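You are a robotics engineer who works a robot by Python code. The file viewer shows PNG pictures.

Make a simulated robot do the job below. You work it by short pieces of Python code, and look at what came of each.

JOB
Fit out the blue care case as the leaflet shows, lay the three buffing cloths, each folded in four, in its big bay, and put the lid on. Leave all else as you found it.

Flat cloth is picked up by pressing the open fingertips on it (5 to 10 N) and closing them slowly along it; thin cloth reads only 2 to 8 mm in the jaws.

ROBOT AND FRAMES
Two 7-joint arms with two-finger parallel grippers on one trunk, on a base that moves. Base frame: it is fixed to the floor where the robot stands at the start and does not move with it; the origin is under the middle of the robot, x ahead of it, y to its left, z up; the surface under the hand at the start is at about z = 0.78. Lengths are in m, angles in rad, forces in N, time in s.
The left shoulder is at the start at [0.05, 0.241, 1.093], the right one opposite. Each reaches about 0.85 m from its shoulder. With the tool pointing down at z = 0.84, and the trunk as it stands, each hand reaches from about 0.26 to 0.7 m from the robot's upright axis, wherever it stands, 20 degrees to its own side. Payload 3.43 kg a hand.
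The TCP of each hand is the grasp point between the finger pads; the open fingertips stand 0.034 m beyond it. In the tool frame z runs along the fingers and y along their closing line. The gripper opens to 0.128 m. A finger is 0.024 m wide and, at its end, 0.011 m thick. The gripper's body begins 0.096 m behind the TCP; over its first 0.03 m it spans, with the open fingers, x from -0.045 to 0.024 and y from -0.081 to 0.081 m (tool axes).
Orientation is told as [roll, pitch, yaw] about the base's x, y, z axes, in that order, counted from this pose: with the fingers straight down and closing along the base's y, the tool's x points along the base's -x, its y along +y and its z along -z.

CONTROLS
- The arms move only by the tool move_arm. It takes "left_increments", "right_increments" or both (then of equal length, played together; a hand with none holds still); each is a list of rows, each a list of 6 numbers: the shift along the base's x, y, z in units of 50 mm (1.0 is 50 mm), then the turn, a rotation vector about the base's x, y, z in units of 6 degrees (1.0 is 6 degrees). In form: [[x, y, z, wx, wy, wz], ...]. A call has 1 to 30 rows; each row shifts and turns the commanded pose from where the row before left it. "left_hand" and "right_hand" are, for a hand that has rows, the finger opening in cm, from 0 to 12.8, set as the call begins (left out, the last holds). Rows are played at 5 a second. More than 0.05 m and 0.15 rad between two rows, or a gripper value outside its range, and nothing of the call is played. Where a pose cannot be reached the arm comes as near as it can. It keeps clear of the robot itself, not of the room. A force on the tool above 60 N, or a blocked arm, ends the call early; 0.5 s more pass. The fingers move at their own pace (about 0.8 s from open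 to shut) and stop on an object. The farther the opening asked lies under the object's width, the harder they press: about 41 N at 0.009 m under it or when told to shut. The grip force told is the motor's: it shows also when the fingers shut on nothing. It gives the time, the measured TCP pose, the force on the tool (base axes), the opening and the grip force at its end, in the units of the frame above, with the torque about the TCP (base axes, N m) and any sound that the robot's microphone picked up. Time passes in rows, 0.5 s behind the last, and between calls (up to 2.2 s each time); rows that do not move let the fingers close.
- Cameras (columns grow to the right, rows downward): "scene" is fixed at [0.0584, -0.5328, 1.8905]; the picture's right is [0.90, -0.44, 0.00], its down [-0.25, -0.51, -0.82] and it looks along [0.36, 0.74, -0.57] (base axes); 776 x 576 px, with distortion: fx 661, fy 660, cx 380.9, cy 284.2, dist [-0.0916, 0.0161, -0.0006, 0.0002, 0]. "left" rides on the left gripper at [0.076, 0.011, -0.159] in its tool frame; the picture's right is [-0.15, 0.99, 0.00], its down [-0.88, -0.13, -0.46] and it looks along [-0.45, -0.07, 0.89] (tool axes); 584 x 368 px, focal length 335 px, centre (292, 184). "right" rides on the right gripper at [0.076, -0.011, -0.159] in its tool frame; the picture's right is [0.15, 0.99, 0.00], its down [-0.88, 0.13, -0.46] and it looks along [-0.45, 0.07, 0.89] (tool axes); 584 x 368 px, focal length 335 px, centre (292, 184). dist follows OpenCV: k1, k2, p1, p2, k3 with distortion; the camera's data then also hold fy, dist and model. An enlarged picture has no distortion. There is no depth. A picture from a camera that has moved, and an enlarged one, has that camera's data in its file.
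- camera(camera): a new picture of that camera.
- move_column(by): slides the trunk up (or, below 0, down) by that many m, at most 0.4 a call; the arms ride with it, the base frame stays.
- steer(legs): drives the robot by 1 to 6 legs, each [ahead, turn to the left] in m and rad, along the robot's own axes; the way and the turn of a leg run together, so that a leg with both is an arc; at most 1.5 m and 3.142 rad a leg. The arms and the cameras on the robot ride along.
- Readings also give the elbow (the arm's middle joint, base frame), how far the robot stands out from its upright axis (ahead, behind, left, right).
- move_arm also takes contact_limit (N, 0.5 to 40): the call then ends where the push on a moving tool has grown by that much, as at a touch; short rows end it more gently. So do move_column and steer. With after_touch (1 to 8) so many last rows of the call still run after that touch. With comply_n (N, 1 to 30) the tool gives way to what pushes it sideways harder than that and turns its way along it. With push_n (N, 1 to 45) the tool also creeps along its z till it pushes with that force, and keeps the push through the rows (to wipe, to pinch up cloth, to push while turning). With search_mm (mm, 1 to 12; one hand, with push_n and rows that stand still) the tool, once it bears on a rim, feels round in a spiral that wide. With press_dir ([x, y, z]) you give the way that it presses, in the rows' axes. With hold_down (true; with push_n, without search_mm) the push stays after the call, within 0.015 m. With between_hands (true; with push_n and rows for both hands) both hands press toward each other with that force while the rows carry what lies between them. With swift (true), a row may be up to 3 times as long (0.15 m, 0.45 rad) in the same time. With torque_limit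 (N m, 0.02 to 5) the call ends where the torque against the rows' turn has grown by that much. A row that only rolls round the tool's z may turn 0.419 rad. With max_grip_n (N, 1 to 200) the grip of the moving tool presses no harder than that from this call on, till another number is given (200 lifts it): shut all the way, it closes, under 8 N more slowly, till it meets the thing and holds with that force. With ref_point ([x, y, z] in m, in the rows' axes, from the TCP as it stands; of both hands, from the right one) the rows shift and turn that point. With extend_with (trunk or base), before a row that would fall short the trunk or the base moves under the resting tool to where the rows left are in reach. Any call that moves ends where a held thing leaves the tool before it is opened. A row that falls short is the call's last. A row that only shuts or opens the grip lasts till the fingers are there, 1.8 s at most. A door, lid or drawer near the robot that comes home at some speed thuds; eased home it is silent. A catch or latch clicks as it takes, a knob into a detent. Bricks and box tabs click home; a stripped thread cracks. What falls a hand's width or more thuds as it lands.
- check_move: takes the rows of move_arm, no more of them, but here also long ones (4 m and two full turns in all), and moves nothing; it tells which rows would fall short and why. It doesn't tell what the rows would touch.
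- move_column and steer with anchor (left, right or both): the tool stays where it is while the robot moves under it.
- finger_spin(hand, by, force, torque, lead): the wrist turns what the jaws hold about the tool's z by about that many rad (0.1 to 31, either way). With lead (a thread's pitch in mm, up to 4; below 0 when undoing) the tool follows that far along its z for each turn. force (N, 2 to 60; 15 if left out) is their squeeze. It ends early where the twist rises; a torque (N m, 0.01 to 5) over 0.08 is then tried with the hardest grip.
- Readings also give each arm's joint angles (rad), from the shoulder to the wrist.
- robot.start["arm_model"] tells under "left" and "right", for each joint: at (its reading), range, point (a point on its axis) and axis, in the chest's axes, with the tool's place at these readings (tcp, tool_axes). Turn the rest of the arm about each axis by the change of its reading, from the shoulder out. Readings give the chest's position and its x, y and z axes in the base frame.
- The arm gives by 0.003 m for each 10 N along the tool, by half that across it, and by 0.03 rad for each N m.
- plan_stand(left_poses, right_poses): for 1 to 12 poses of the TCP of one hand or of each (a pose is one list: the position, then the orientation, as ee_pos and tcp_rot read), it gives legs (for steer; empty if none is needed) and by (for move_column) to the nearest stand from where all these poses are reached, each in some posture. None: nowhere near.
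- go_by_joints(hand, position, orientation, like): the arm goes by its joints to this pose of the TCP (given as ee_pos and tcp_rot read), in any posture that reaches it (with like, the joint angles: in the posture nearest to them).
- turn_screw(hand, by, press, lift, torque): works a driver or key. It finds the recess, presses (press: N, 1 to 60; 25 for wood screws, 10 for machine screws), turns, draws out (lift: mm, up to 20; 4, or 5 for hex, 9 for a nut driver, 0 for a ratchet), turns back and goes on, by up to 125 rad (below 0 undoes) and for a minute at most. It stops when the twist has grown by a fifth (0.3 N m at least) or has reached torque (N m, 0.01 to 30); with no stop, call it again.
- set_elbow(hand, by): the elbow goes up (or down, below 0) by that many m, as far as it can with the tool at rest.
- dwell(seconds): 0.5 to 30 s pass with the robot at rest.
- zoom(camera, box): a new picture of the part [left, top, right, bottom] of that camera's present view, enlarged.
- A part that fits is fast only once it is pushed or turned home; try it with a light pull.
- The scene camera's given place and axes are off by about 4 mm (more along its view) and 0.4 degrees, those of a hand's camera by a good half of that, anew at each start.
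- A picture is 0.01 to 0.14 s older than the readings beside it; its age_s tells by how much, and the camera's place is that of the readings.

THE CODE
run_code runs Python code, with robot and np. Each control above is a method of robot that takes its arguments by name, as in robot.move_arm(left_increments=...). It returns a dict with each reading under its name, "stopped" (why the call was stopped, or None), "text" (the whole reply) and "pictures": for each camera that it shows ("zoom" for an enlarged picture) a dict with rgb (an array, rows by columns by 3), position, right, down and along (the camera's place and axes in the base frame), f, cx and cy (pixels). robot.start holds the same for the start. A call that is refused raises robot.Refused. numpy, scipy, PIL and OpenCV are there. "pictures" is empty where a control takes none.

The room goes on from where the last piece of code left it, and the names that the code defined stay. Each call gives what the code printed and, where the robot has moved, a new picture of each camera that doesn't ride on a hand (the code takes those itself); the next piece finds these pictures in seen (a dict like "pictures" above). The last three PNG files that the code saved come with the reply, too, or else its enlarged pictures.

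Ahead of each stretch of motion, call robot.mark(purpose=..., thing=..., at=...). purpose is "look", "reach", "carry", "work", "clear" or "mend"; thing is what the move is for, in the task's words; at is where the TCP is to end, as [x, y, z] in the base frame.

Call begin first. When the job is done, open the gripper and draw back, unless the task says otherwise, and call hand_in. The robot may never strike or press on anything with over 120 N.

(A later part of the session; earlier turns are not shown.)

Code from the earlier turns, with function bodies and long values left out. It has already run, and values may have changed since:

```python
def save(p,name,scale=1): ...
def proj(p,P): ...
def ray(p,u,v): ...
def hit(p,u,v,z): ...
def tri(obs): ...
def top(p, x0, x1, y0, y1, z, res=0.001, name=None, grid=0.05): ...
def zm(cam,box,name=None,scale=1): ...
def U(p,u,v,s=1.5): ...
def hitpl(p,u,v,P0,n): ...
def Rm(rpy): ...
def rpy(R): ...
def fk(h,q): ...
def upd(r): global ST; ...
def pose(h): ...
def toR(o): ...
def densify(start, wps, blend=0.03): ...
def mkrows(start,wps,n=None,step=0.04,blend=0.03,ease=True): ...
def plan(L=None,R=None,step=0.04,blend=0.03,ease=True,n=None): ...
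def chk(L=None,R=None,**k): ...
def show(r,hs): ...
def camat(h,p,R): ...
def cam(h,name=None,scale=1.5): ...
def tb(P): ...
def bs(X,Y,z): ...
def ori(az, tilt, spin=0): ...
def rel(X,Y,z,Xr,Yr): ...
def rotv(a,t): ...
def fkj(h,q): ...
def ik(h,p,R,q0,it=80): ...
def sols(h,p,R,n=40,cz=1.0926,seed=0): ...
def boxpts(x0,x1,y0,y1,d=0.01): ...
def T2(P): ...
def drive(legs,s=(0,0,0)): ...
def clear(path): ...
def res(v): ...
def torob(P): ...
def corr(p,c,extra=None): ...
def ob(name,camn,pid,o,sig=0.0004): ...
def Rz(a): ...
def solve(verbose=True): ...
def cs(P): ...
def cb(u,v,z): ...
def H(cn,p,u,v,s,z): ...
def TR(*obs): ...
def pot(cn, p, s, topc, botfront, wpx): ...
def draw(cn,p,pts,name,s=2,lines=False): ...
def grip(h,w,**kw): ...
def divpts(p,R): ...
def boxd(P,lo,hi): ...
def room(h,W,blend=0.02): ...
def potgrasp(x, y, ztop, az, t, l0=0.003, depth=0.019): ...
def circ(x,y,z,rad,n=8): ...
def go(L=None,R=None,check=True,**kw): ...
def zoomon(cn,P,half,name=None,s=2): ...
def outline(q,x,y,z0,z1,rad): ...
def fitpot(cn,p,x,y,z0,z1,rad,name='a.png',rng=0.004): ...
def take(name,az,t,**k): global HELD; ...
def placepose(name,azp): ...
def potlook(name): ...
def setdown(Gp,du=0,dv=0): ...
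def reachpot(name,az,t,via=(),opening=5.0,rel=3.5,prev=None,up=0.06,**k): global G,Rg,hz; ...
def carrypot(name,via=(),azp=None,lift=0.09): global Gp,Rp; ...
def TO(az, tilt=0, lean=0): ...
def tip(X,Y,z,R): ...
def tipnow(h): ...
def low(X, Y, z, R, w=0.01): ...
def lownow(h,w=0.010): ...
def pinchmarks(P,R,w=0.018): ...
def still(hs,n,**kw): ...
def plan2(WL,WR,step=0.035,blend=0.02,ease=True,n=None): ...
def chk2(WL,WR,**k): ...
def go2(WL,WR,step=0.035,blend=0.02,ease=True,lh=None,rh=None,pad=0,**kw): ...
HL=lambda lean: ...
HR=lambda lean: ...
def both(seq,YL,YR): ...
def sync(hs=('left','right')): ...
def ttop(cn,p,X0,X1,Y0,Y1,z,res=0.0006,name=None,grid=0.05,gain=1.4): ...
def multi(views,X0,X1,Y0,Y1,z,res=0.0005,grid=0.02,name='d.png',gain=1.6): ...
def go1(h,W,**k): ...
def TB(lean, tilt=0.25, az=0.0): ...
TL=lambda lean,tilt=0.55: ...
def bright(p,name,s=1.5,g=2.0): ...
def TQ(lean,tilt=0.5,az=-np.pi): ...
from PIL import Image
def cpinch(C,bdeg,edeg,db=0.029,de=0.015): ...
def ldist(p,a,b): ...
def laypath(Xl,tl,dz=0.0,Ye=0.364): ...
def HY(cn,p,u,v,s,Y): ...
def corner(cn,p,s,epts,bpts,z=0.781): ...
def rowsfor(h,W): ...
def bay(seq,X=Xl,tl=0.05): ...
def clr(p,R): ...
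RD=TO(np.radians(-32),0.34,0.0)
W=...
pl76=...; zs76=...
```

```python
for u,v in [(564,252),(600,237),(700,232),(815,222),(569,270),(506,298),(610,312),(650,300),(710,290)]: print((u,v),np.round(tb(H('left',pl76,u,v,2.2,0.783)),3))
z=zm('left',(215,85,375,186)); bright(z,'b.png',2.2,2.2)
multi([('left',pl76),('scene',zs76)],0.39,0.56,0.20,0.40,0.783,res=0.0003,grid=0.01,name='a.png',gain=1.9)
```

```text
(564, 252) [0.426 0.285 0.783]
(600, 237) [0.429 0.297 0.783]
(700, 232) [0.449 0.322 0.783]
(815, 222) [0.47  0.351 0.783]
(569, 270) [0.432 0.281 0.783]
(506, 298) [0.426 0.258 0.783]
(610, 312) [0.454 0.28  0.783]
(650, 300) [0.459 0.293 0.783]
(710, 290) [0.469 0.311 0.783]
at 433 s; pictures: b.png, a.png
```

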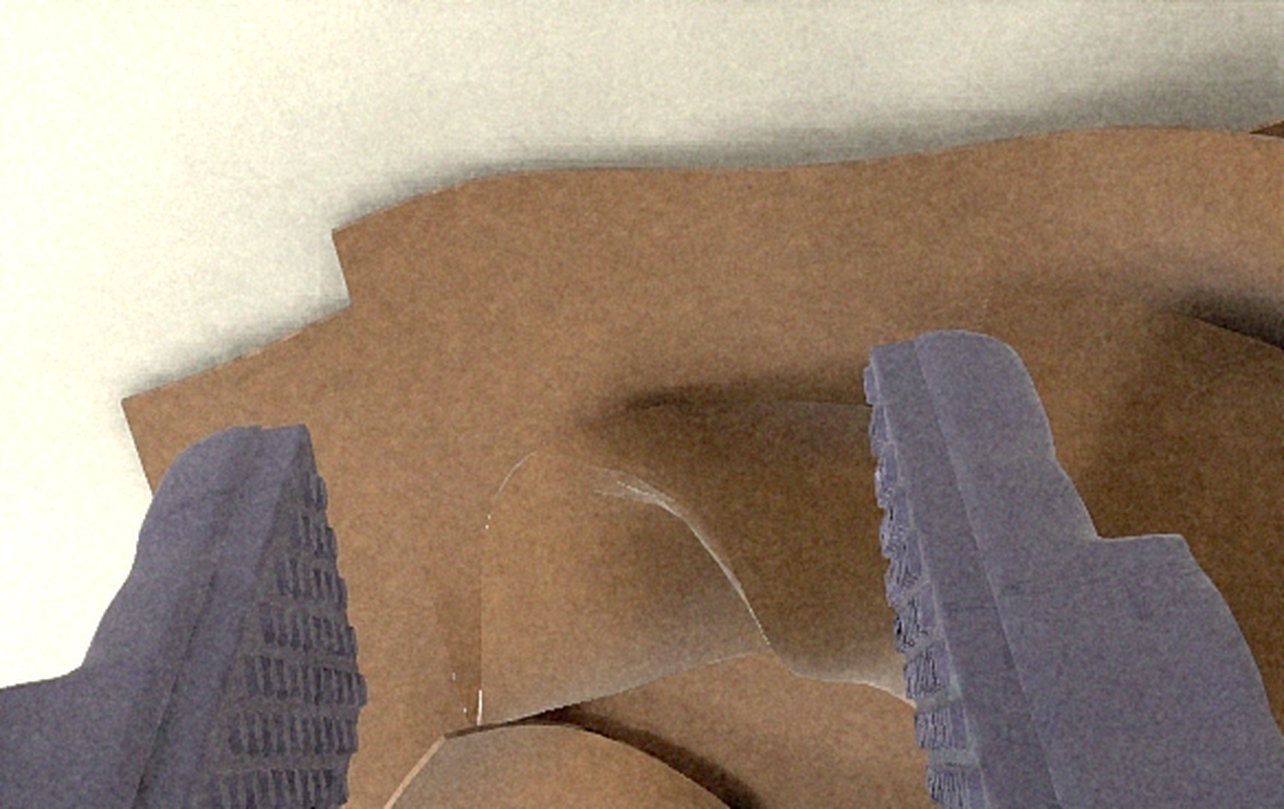

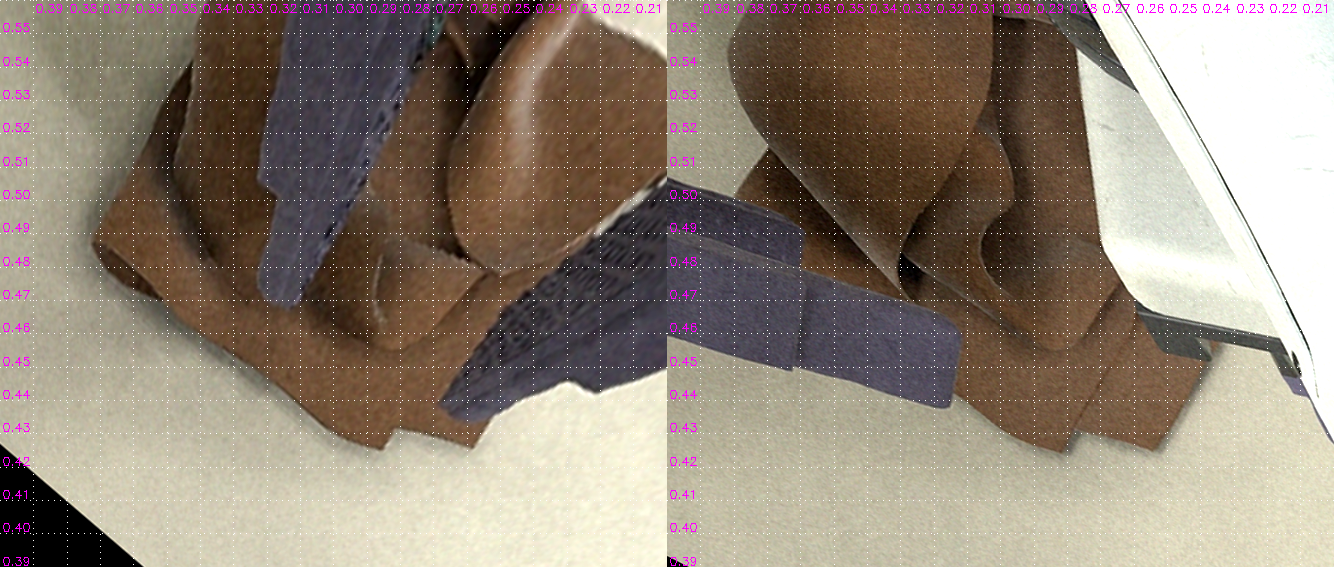

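```python
RD=TO(np.radians(-35),0.3,0.0)
W=[low(0.442,0.311,0.80,RD),low(0.4475,0.309,0.7855,RD)]
robot.mark(purpose='reach',thing='brown buffing cloth',at=list(map(float,W[-1][0])))
r=go(L=W,step=0.014,blend=0.006)
still(['left'],4,push_n=7,press_dir=[0,0,-1])
robot.mark(purpose='work',thing='brown buffing cloth',at=list(map(float,pose('left')[0])))
still(['left'],7,push_n=7,press_dir=[0,0,-1],left_hand=0,max_grip_n=7.5)
pl77=cam('left'); bright(pl77,'a.png',2.2,1.5)
zs77=zm('scene',(465,310,555,390)); bright(zs77,'b.png',1.6,1.9)
```

```text
t=434.8 stop=None
 l p=[0.8805, 0.489, 0.8173] o=[0.007, -0.302, -0.698] F=[-1.5, 2.7, 3.5] T=[-0.27, -0.05, 0.21] w=0.042 g=0.1 el=[0.638, 0.765, 1.075] q=[1.52, 0.19, -1.66, 1.06, 1.48, -1.17, 0.29] 
  chest [0.2588, 0.5157, 1.0943] ["left joints allow a turn about the tool's z of: [3.142, -2.793]", 'stops so far: 1']
t=435.8 stop=None
 l p=[0.8804, 0.4891, 0.8172] o=[0.007, -0.304, -0.698] F=[-2.2, 3.3, 7.7] T=[-0.24, -0.03, 0.23] w=0.042 g=0.0 el=[0.638, 0.765, 1.075] q=[1.51, 0.19, -1.65, 1.06, 1.48, -1.17, 0.29] 
  chest [0.2583, 0.5157, 1.0943] ["left joints allow a turn about the tool's z of: [3.142, -2.793]", 'stops so far: 1']
{'left': array([0.4483, 0.31  , 0.7818])}
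t=440.0 stop=None
 l p=[0.8802, 0.4881, 0.8173] o=[0.005, -0.311, -0.7] F=[-0.5, 1.6, 7.4] T=[-0.42, 0.01, -0.04] w=0.0025 g=13.9 el=[0.638, 0.767, 1.074] q=[1.51, 0.19, -1.65, 1.07, 1.47, -1.17, 0.29] 
  chest [0.2584, 0.5156, 1.0942] ["left joints allow a turn about the tool's z of: [3.142, -2.793]", 'stops so far: 1']
{'left': array([0.4484, 0.3088, 0.7819])}
at 440 s; pictures: scene, a.png, b.png
```

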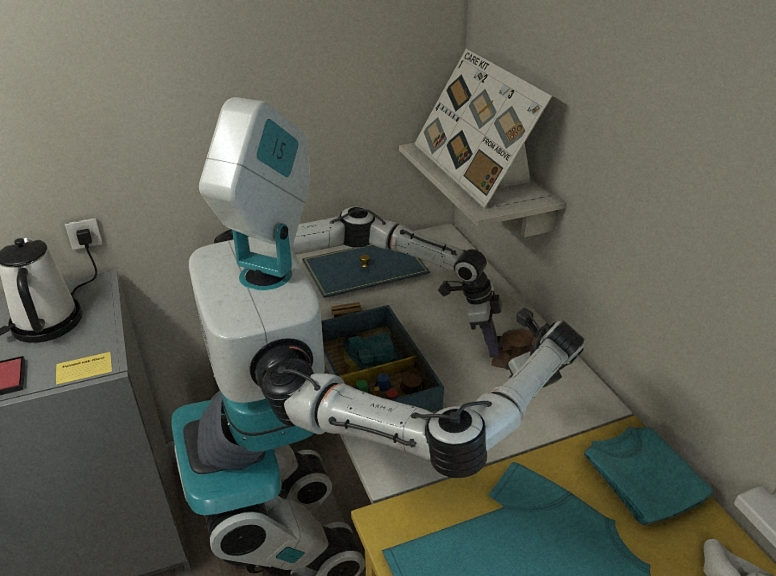

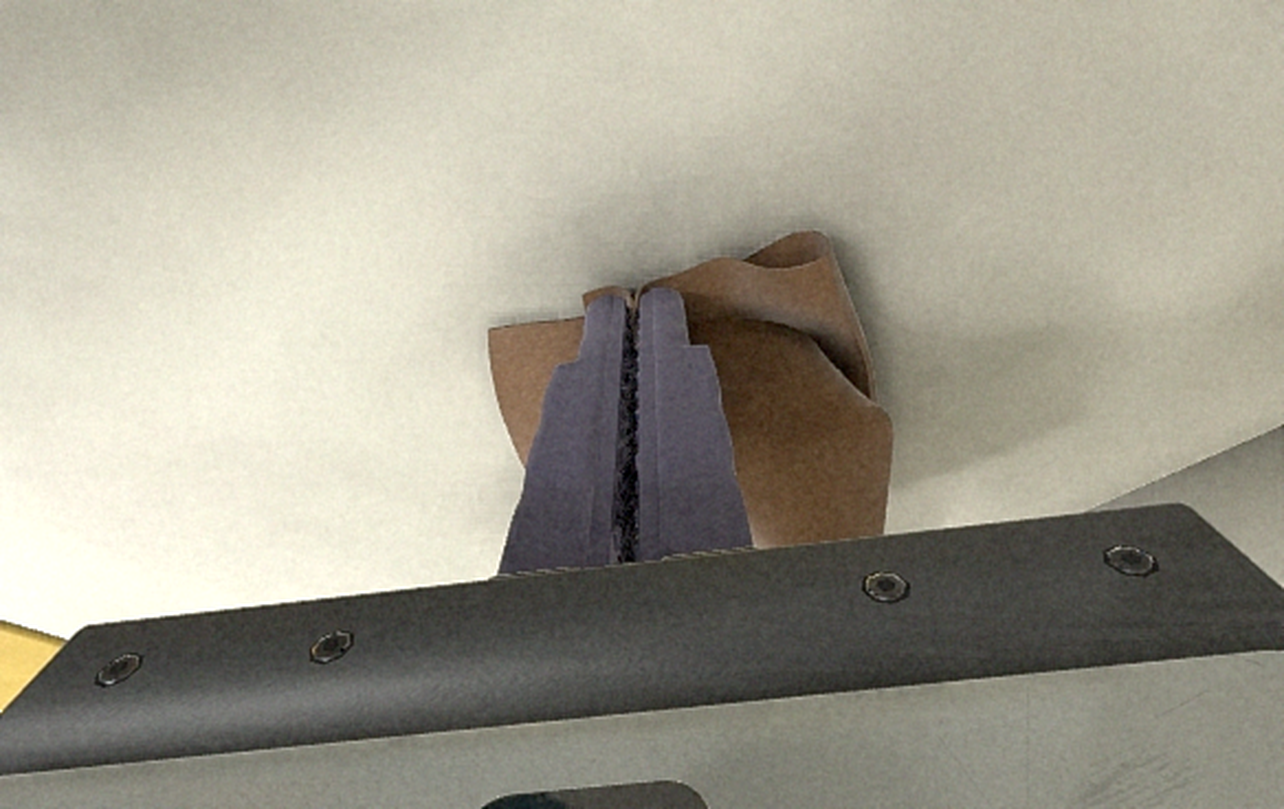

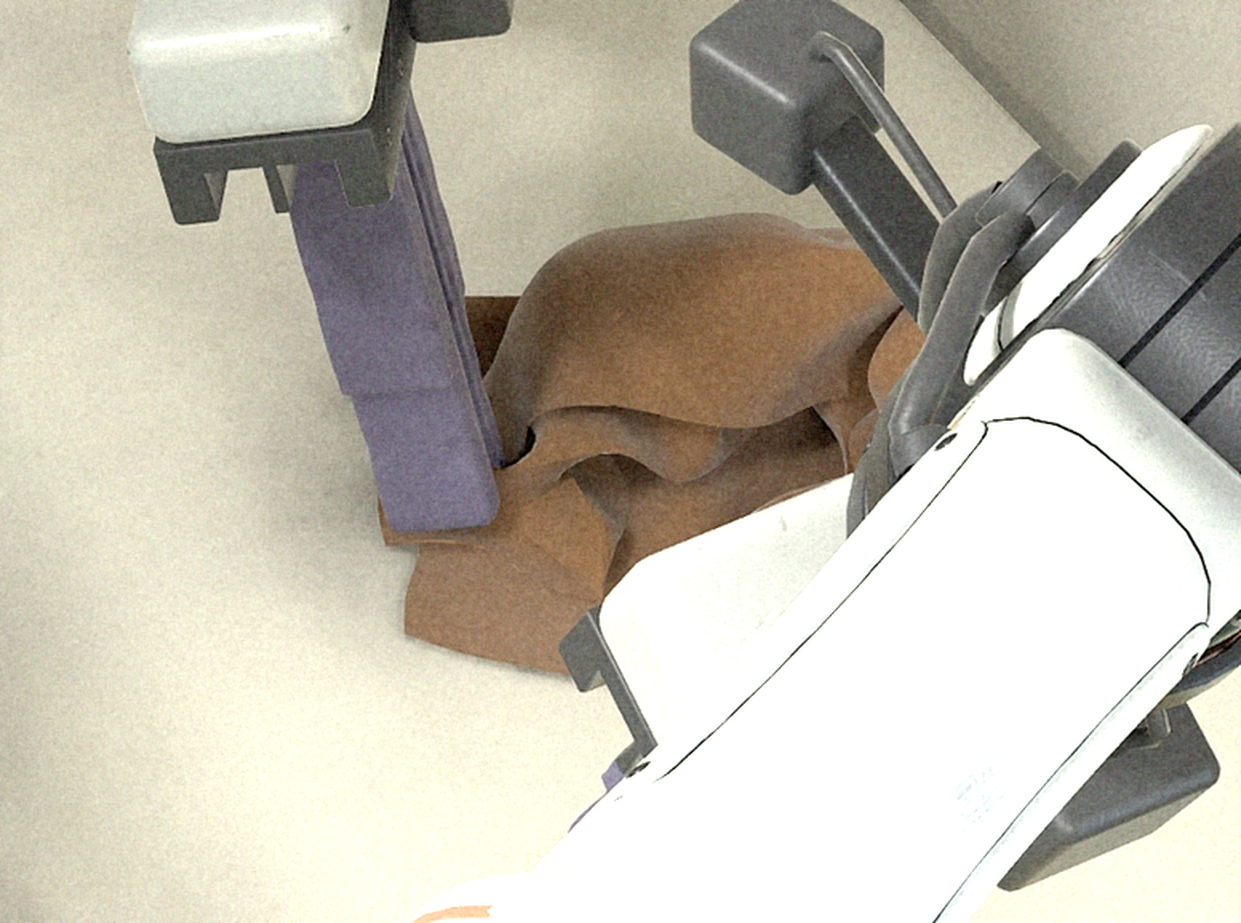

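```python
sync(['left'])
WL=[tip(0.445,0.315,0.80,TO(np.radians(-38),0.32,0.02)),tip(0.405,0.385,0.805,TO(np.radians(-62),0.38,0.08))]
RC=TO(np.radians(-120),-0.4,0.0)
WR=[tip(0.41,0.16,0.87,TO(np.radians(-108),-0.46,0.06)),low(0.432,0.225,0.83,RC)]
print(chk(L=WL,R=WR),room('left',WL),room('right',WR))
robot.mark(purpose='reach',thing='brown buffing cloth',at=list(map(float,low(0.45,0.255,0.785,RC)[0])))
r=go(L=WL,R=WR,lh=0,rh=4.2,step=0.022,max_grip_n=30)
pr78=cam('right'); bright(pr78,'a.png',2.2,1.5)
pl78=cam('left'); bright(pl78,'b.png',2.2,1.5)
```

```text
every row is in reach {'shelf': 0.034} {}
t=442.6 stop=None
 l p=[0.8369, 0.5804, 0.8308] o=[0.082, -0.419, -1.199] F=[-0.8, 2.2, -0.4] T=[-0.26, -0.33, 0.11] w=0.0022 g=23.9 el=[0.601, 0.9, 1.07] q=[1.48, 0.64, -1.59, 1.53, 1.51, -1.07, -0.21]
 r p=[0.8554, 0.4021, 0.8648] o=[-0.016, 0.398, -2.183] F=[0.8, 0.3, -1.9] T=[-0.08, -0.06, 0.02] w=0.0423 g=0.1 el=[0.57, 0.148, 1.144] q=[1.77, 0.39, -1.96, 1.24, -1.16, 0.96, -0.31] 
  chest [0.2592, 0.5157, 1.0941] ["left joints allow a turn about the tool's z of: [2.793, -3.142]", "right joints allow a turn about the tool's z of: [3.665, -2.618]", 'stops so far: 1']
at 443 s; pictures: scene, a.png, b.png
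```

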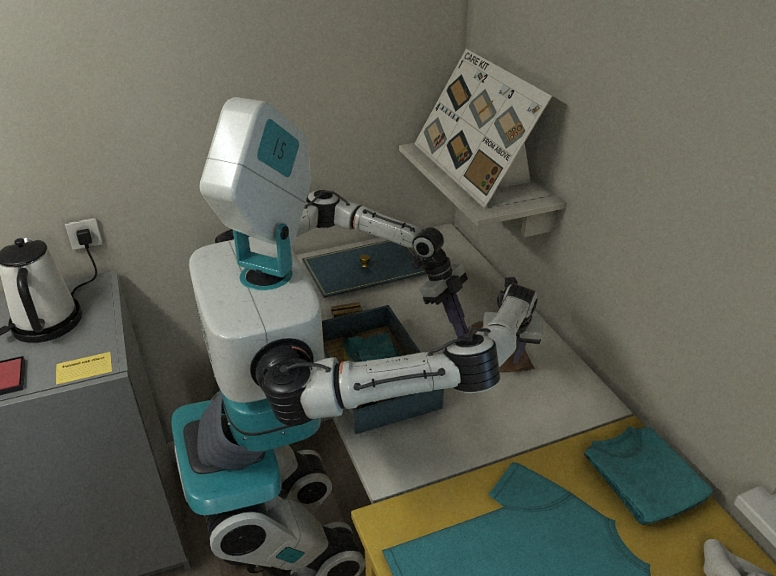

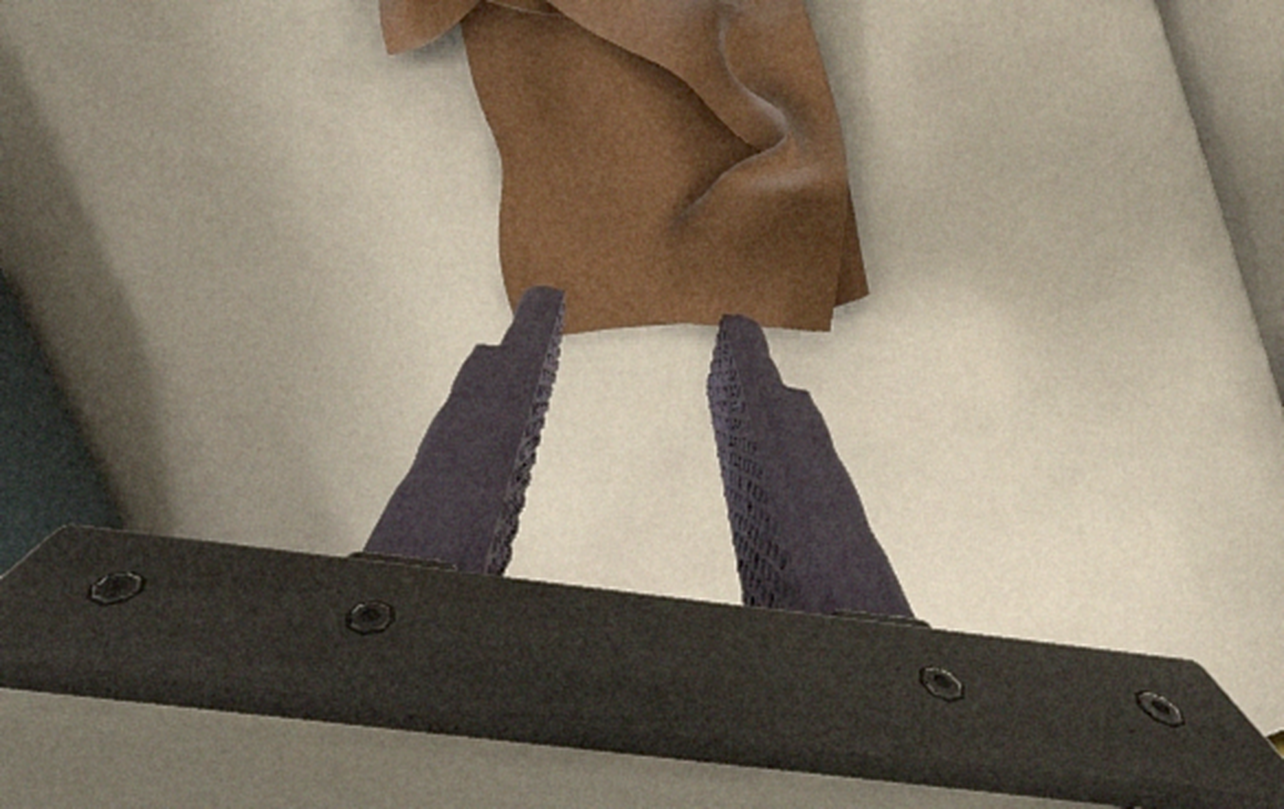

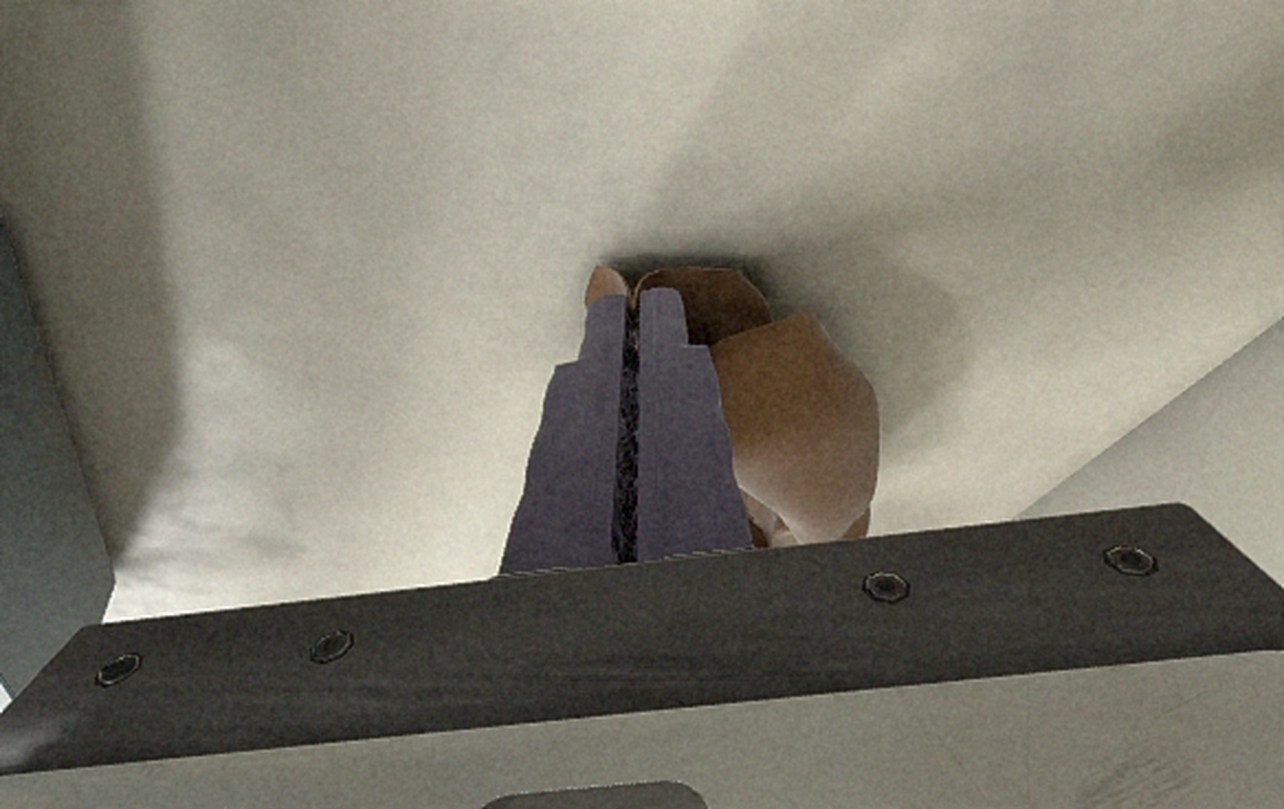

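```python
zs78=zm('scene',(455,305,555,390)); bright(zs78,'b.png',1.6,1.9)
zr78=zm('right',(160,0,420,164)); bright(zr78,'c.png',2.2,2.0)
multi([('right',pr78),('scene',zs78)],0.36,0.58,0.16,0.42,0.783,res=0.0004,grid=0.02,name='a.png',gain=1.9)
```

```text
at 443 s; pictures: b.png, c.png, a.png
```

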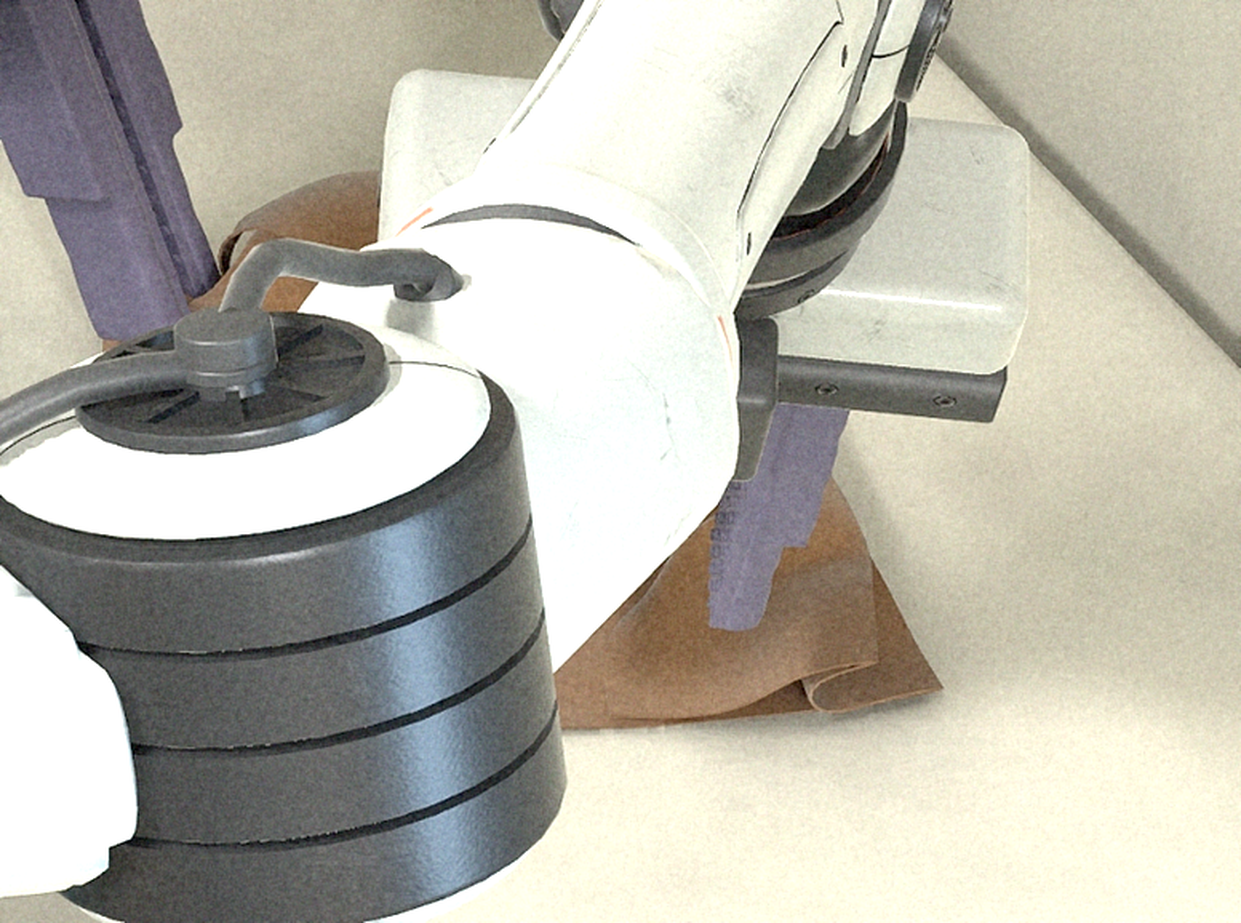

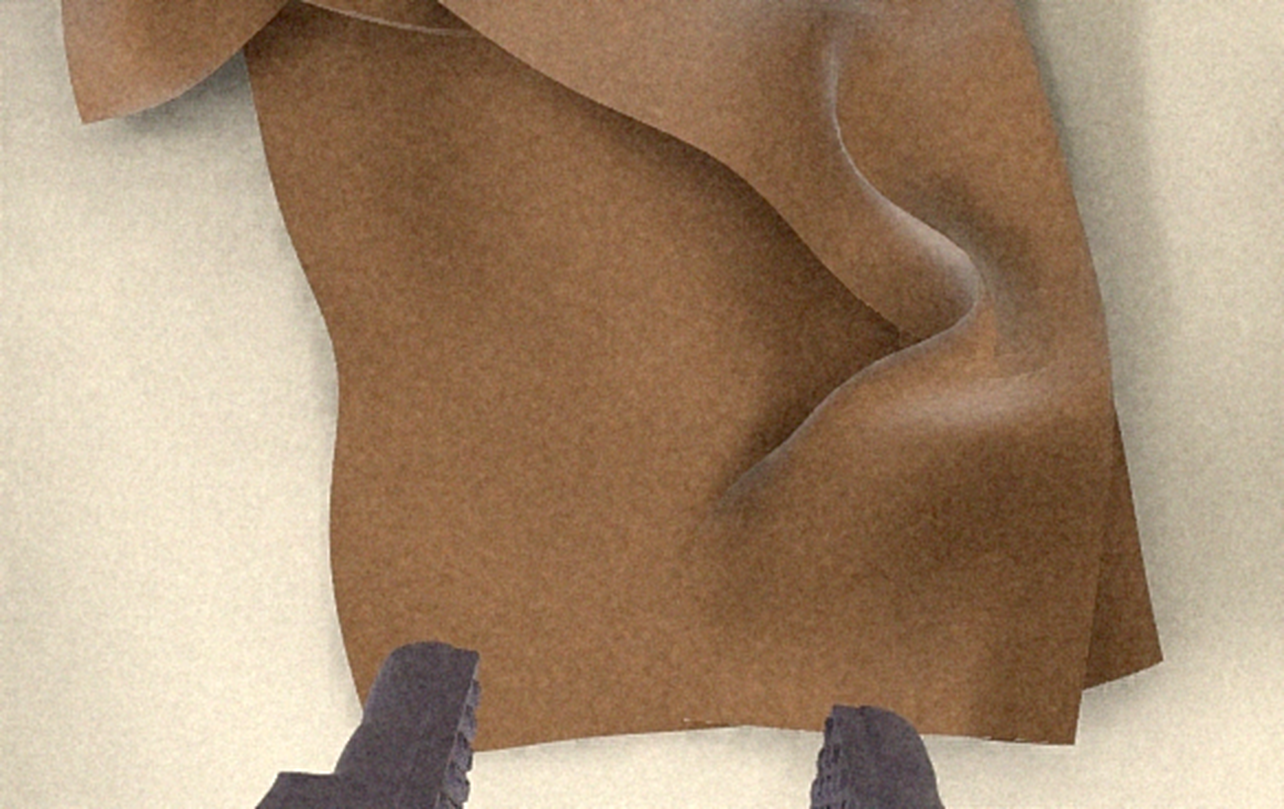

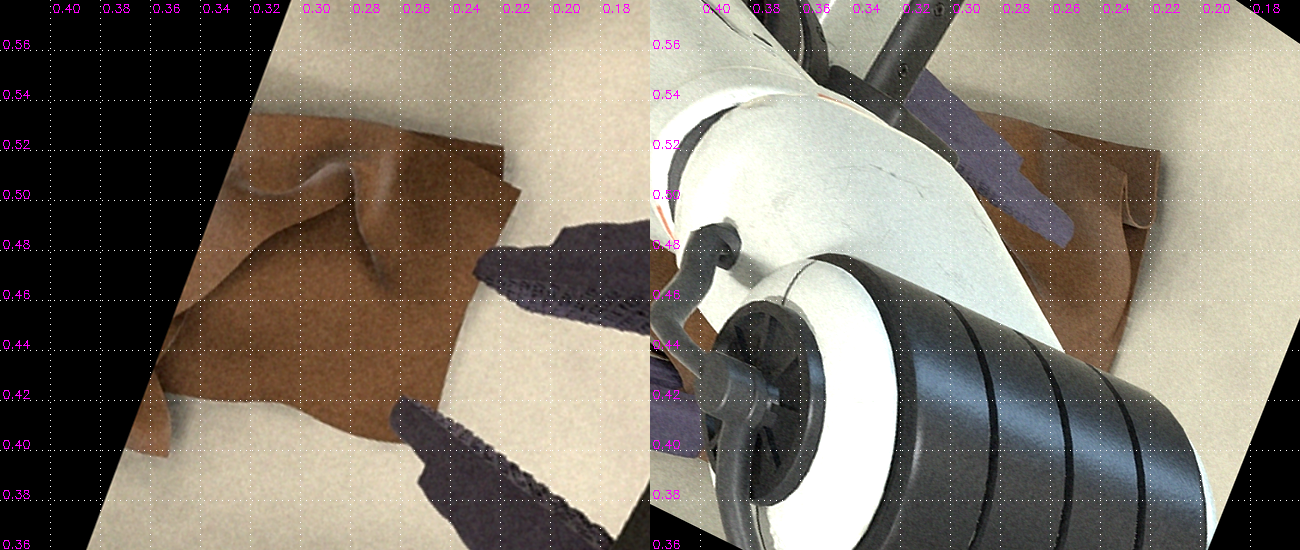

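```python
C,b,e=corner('right',zr78,2.2,[(360,715),(330,560)],[(475,750),(620,735)])
print(C,b,e)
for u,v in [(360,715),(330,560),(338,380),(250,60),(690,720),(715,505)]: print(np.round(tb(H('right',zr78,u,v,2.2,0.783)),3))
z=zm('right',(240,100,340,163)); im=z['rgb'].astype(float).mean(2); im=np.clip((im-55)*5,0,255).astype(np.uint8); Image.fromarray(im).resize((1168,736)).save('a.png')
```

```text
[0.4002 0.2498] -15.759961705211092 78.48820954215749
[0.402 0.257 0.783]
[0.407 0.28  0.783]
[0.418 0.305 0.783]
[0.424 0.353 0.783]
[0.449 0.237 0.783]
[0.465 0.266 0.783]
at 443 s; pictures: a.png
```

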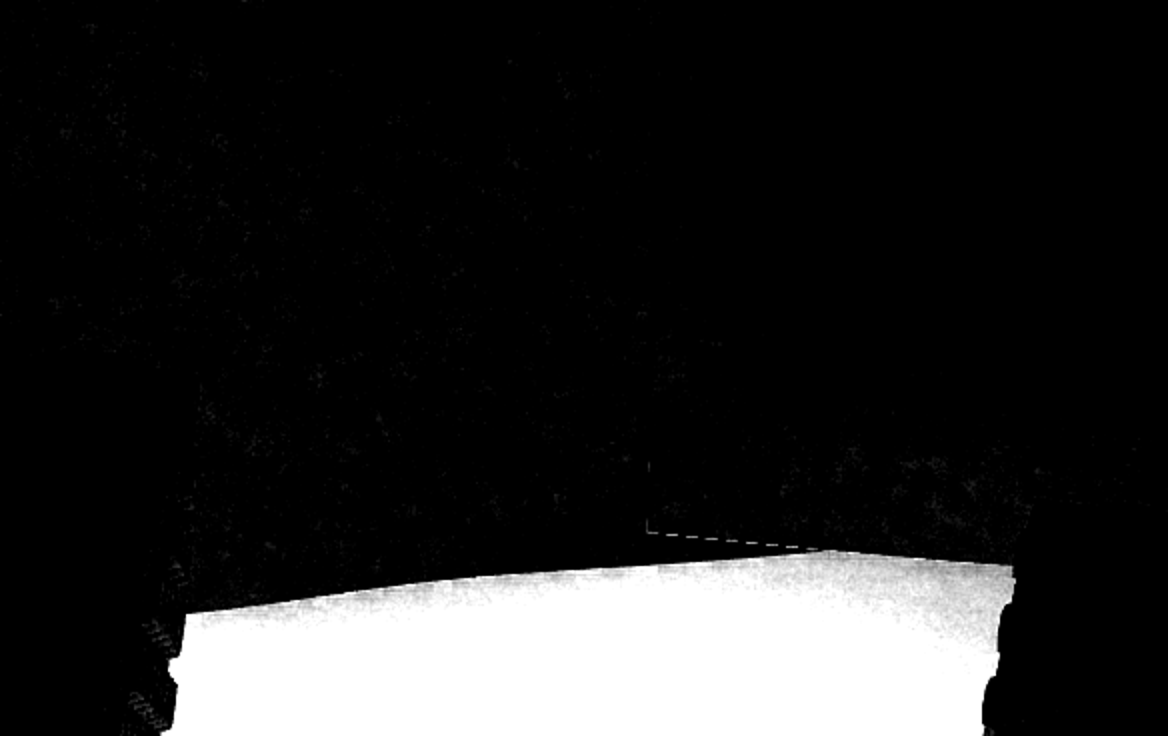

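```python
RC=TO(np.radians(-104),-0.36,0.0)
W=[low(0.429,0.249,0.802,RC),low(0.4294,0.2538,0.785,RC)]
robot.mark(purpose='reach',thing='brown buffing cloth',at=list(map(float,W[-1][0])))
r=go(R=W,step=0.014,blend=0.006)
still(['right'],4,push_n=7,press_dir=[0,0,-1])
robot.mark(purpose='work',thing='brown buffing cloth',at=list(map(float,pose('right')[0])))
still(['right'],7,push_n=7,press_dir=[0,0,-1],right_hand=0,max_grip_n=7.5)
pr79=cam('right'); bright(pr79,'a.png',2.2,1.6)
```

```text
t=444.9 stop=None
 r p=[0.8563, 0.4312, 0.8201] o=[-0.01, 0.361, -1.901] F=[0.7, 1.2, -0.5] T=[-0.23, 0.17, 0.11] w=0.0423 g=0.1 el=[0.588, 0.187, 1.106] q=[1.63, 0.26, -1.89, 1.03, -1.12, 1.05, -0.67] 
  chest [0.2591, 0.5156, 1.0941] ["right joints allow a turn about the tool's z of: [4.014, -2.269]", 'stops so far: 1']
t=445.8 stop=None
 r p=[0.857, 0.4313, 0.8177] o=[-0.002, 0.365, -1.901] F=[-0.7, -0.8, 7.8] T=[-0.11, 0.09, 0.12] w=0.0423 g=0.0 el=[0.588, 0.187, 1.104] q=[1.62, 0.26, -1.9, 1.03, -1.13, 1.04, -0.67] 
  chest [0.2583, 0.5156, 1.0942] ["right joints allow a turn about the tool's z of: [4.014, -2.269]", 'stops so far: 1']
{'right': array([0.43  , 0.2533, 0.7824])}
t=451.0 stop=None
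 r p=[0.8579, 0.4313, 0.8176] o=[0.002, 0.363, -1.904] F=[1.6, -0.5, 7.0] T=[-0.07, 0.07, 0.1] w=0.0025 g=5.5 el=[0.588, 0.187, 1.104] q=[1.62, 0.26, -1.9, 1.03, -1.14, 1.03, -0.66] 
  chest [0.2585, 0.5157, 1.0941] ["right joints allow a turn about the tool's z of: [4.014, -2.269]", 'stops so far: 1']
{'right': array([0.431 , 0.2533, 0.7823])}
at 451 s; pictures: scene, a.png
```

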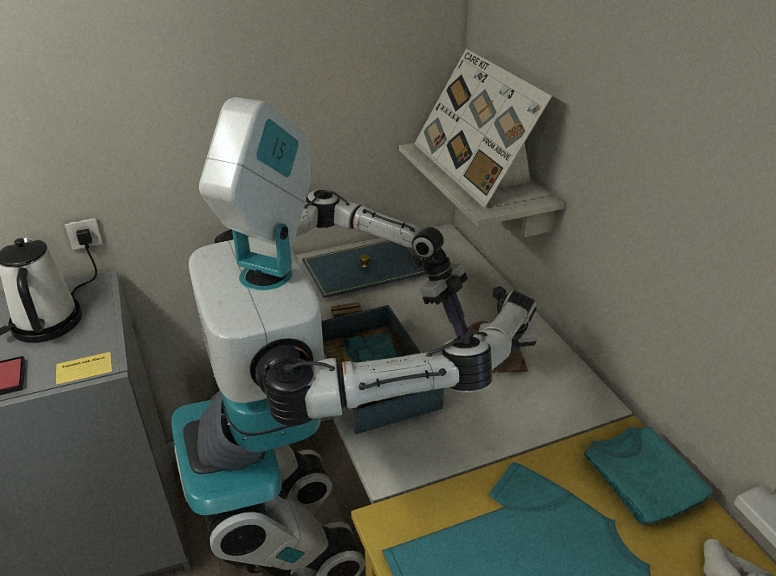

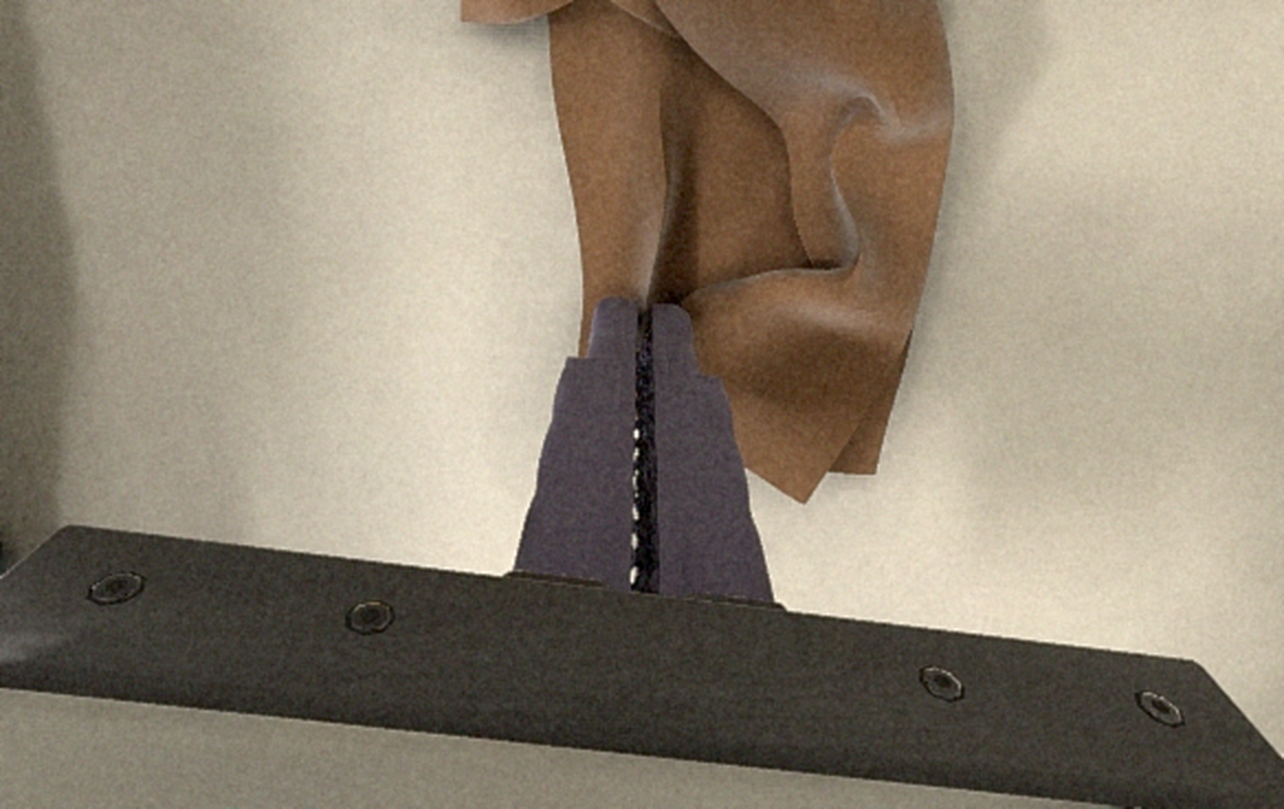

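```python
sync()
YL,YR=0.325,0.12
WL=[tip(0.378,0.368,0.88,TO(np.radians(-72),0.12,0.22)),tip(0.35,0.338,0.965,TO(np.radians(-85),-0.17,0.36)),tip(0.345,YL,1.02,HL(0.42))]
WR=[tip(0.395,0.205,0.87,TO(np.radians(-98),-0.36,0.17)),tip(0.355,0.145,0.965,TO(np.radians(-92),-0.36,0.34)),tip(0.345,YR,1.02,HR(0.42))]
if chk2(WL,WR,step=0.025):
    robot.mark(purpose='work',thing='brown buffing cloth',at=list(map(float,WR[-1][0])))
    r=go2(WL,WR,step=0.025,lh=0,rh=0,max_grip_n=30)
    pl80=cam('left'); bright(pl80,'a.png',1.8,1.4)
    pr80=cam('right'); bright(pr80,'b.png',1.8,1.4)
    zs80=zm('scene',(410,260,560,420)); bright(zs80,'c.png',1.5,1.7)
```

```text
every row is in reach {'lshelf': 0.025} tip dist 0.128..0.205 end 0.205
every row is in reach {'lshelf': 0.025} tip dist 0.128..0.205 end 0.205
t=454.0 stop=None
 l p=[0.7636, 0.4976, 1.0501] o=[0.44, 0.257, -1.548] F=[-3.5, -10.8, -1.1] T=[-0.86, -0.34, -0.6] w=0.0022 g=24.2 el=[0.6049, 0.735, 1.233] q=[2.04, 0.08, -1.63, 1.44, 1.56, -1.79, -0.24]
 r p=[0.7457, 0.3032, 1.0445] o=[0.436, 0.346, -1.494] F=[1.5, 15.7, -2.8] T=[0.21, -0.31, 0.08] w=0.002 g=25.2 el=[0.436, 0.019, 1.199] q=[2.16, 0.95, -1.82, 1.86, -1.24, 1.16, -0.74] 
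  chest [0.2591, 0.5156, 1.0934] ["left joints allow a turn about the tool's z of: [2.618, -3.142]", "right joints allow a turn about the tool's z of: [4.014, -2.269]", 'stops so far: 1']
{'left': array([0.3441, 0.3178, 1.0203]), 'right': array([0.3421, 0.1259, 1.0155])}
at 455 s; pictures: scene, a.png, b.png, c.png
```

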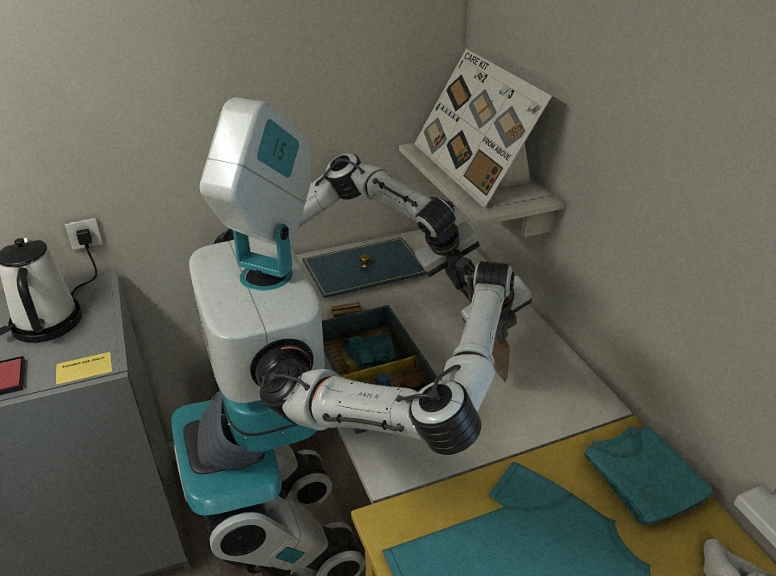

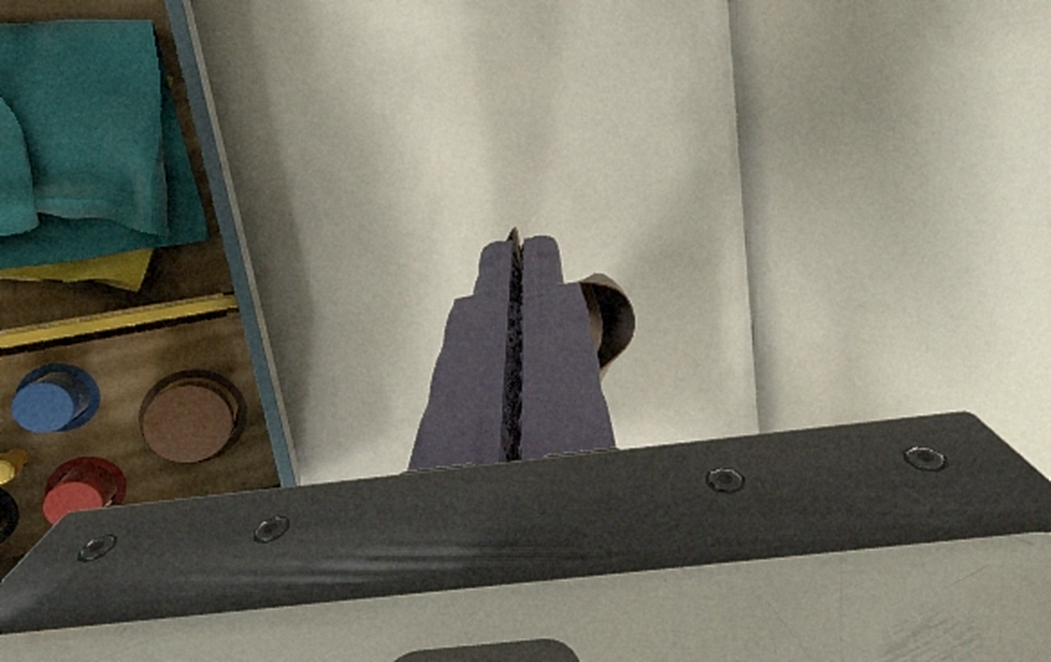

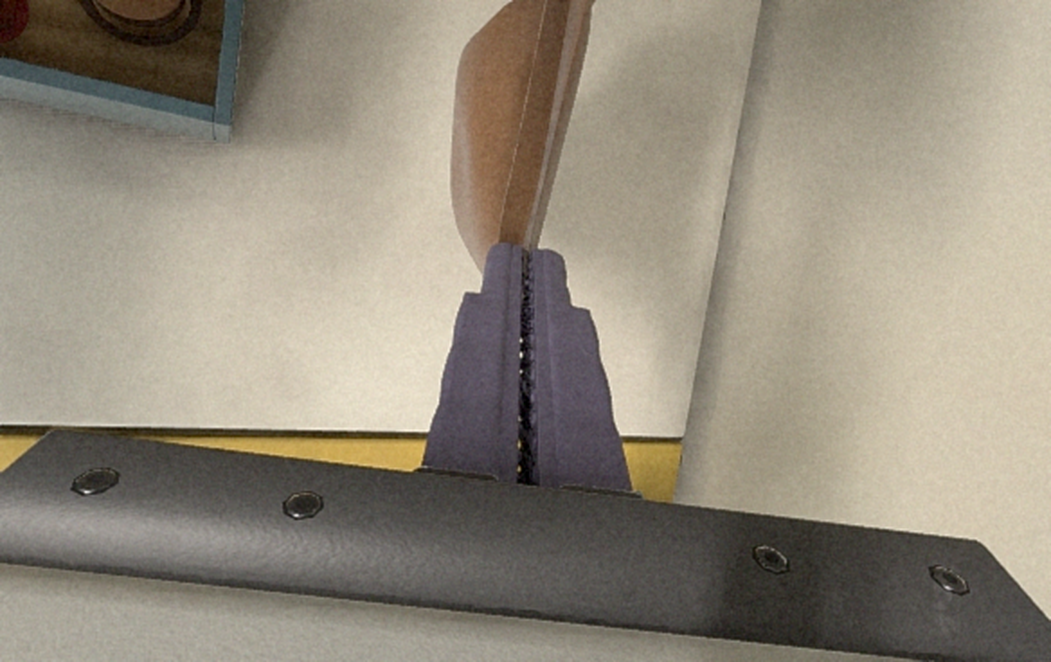

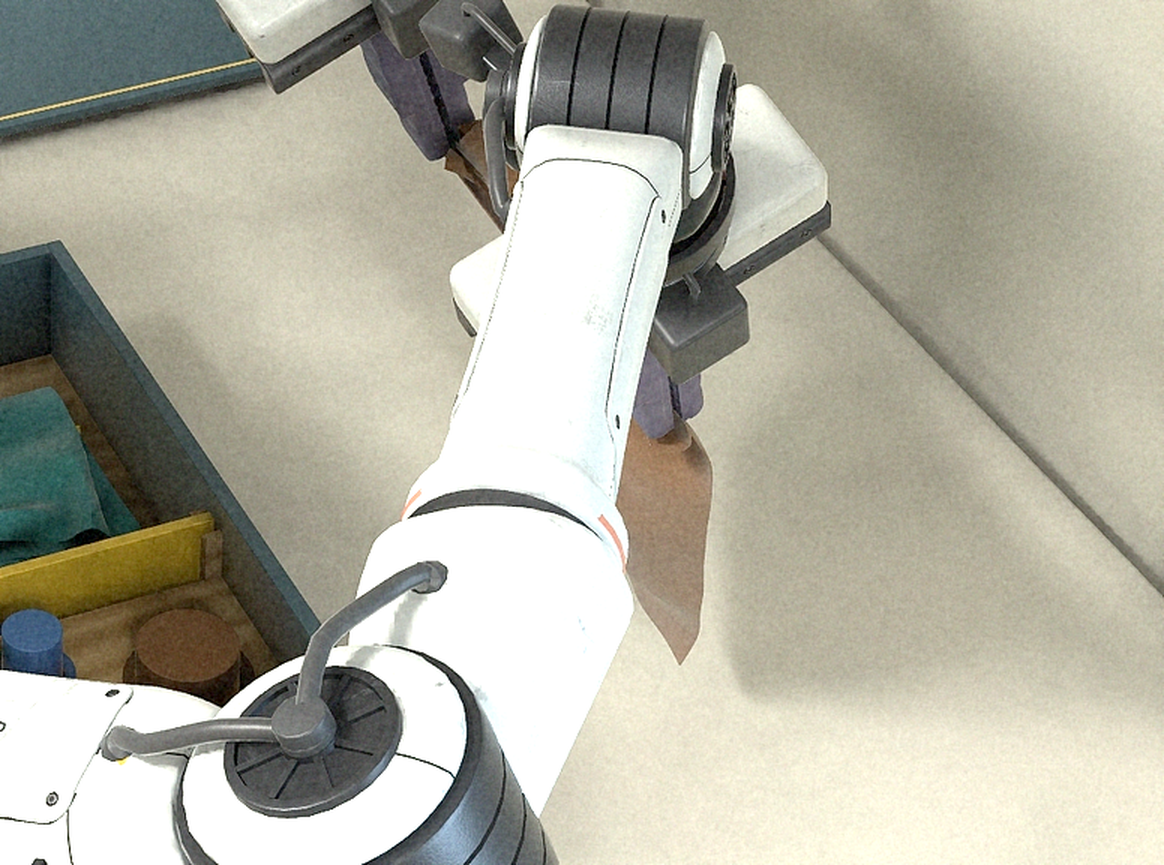

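```python
YL,YR=0.316,0.128
WL,WR=both([(0.345,1.02,0.42)],YL,YR)
robot.mark(purpose='work',thing='brown buffing cloth',at=list(map(float,WR[-1][0])))
r=go2(WL,WR,step=0.01)
zl81=zm('left',(230,95,390,225)); bright(zl81,'a.png',2,2.0)
zr81=zm('right',(190,0,410,160)); bright(zr81,'b.png',2,1.8)
zs81=zm('scene',(450,265,530,390)); bright(zs81,'c.png',1.6,1.9)
```

```text
every row is in reach {} tip dist 0.188..0.205 end 0.188
t=455.7 stop=None
 l p=[0.7644, 0.4928, 1.0497] o=[0.442, 0.274, -1.536] F=[-2.1, 0.1, -1.1] T=[-0.58, -0.31, -0.41] w=0.0022 g=24.0 el=[0.6049, 0.725, 1.233] q=[2.04, 0.05, -1.63, 1.4, 1.56, -1.81, -0.24]
 r p=[0.746, 0.3065, 1.044] o=[0.433, 0.332, -1.504] F=[0.5, 3.9, -1.5] T=[0.03, -0.14, 0.03] w=0.002 g=24.2 el=[0.44, 0.022, 1.202] q=[2.16, 0.93, -1.82, 1.87, -1.26, 1.16, -0.71] 
  chest [0.2592, 0.5155, 1.0934] ["left joints allow a turn about the tool's z of: [2.618, -3.142]", "right joints allow a turn about the tool's z of: [4.014, -2.269]", 'stops so far: 1']
{'left': array([0.3452, 0.3138, 1.0201]), 'right': array([0.3422, 0.1287, 1.0148])}
at 457 s; pictures: scene, a.png, b.png, c.png
```

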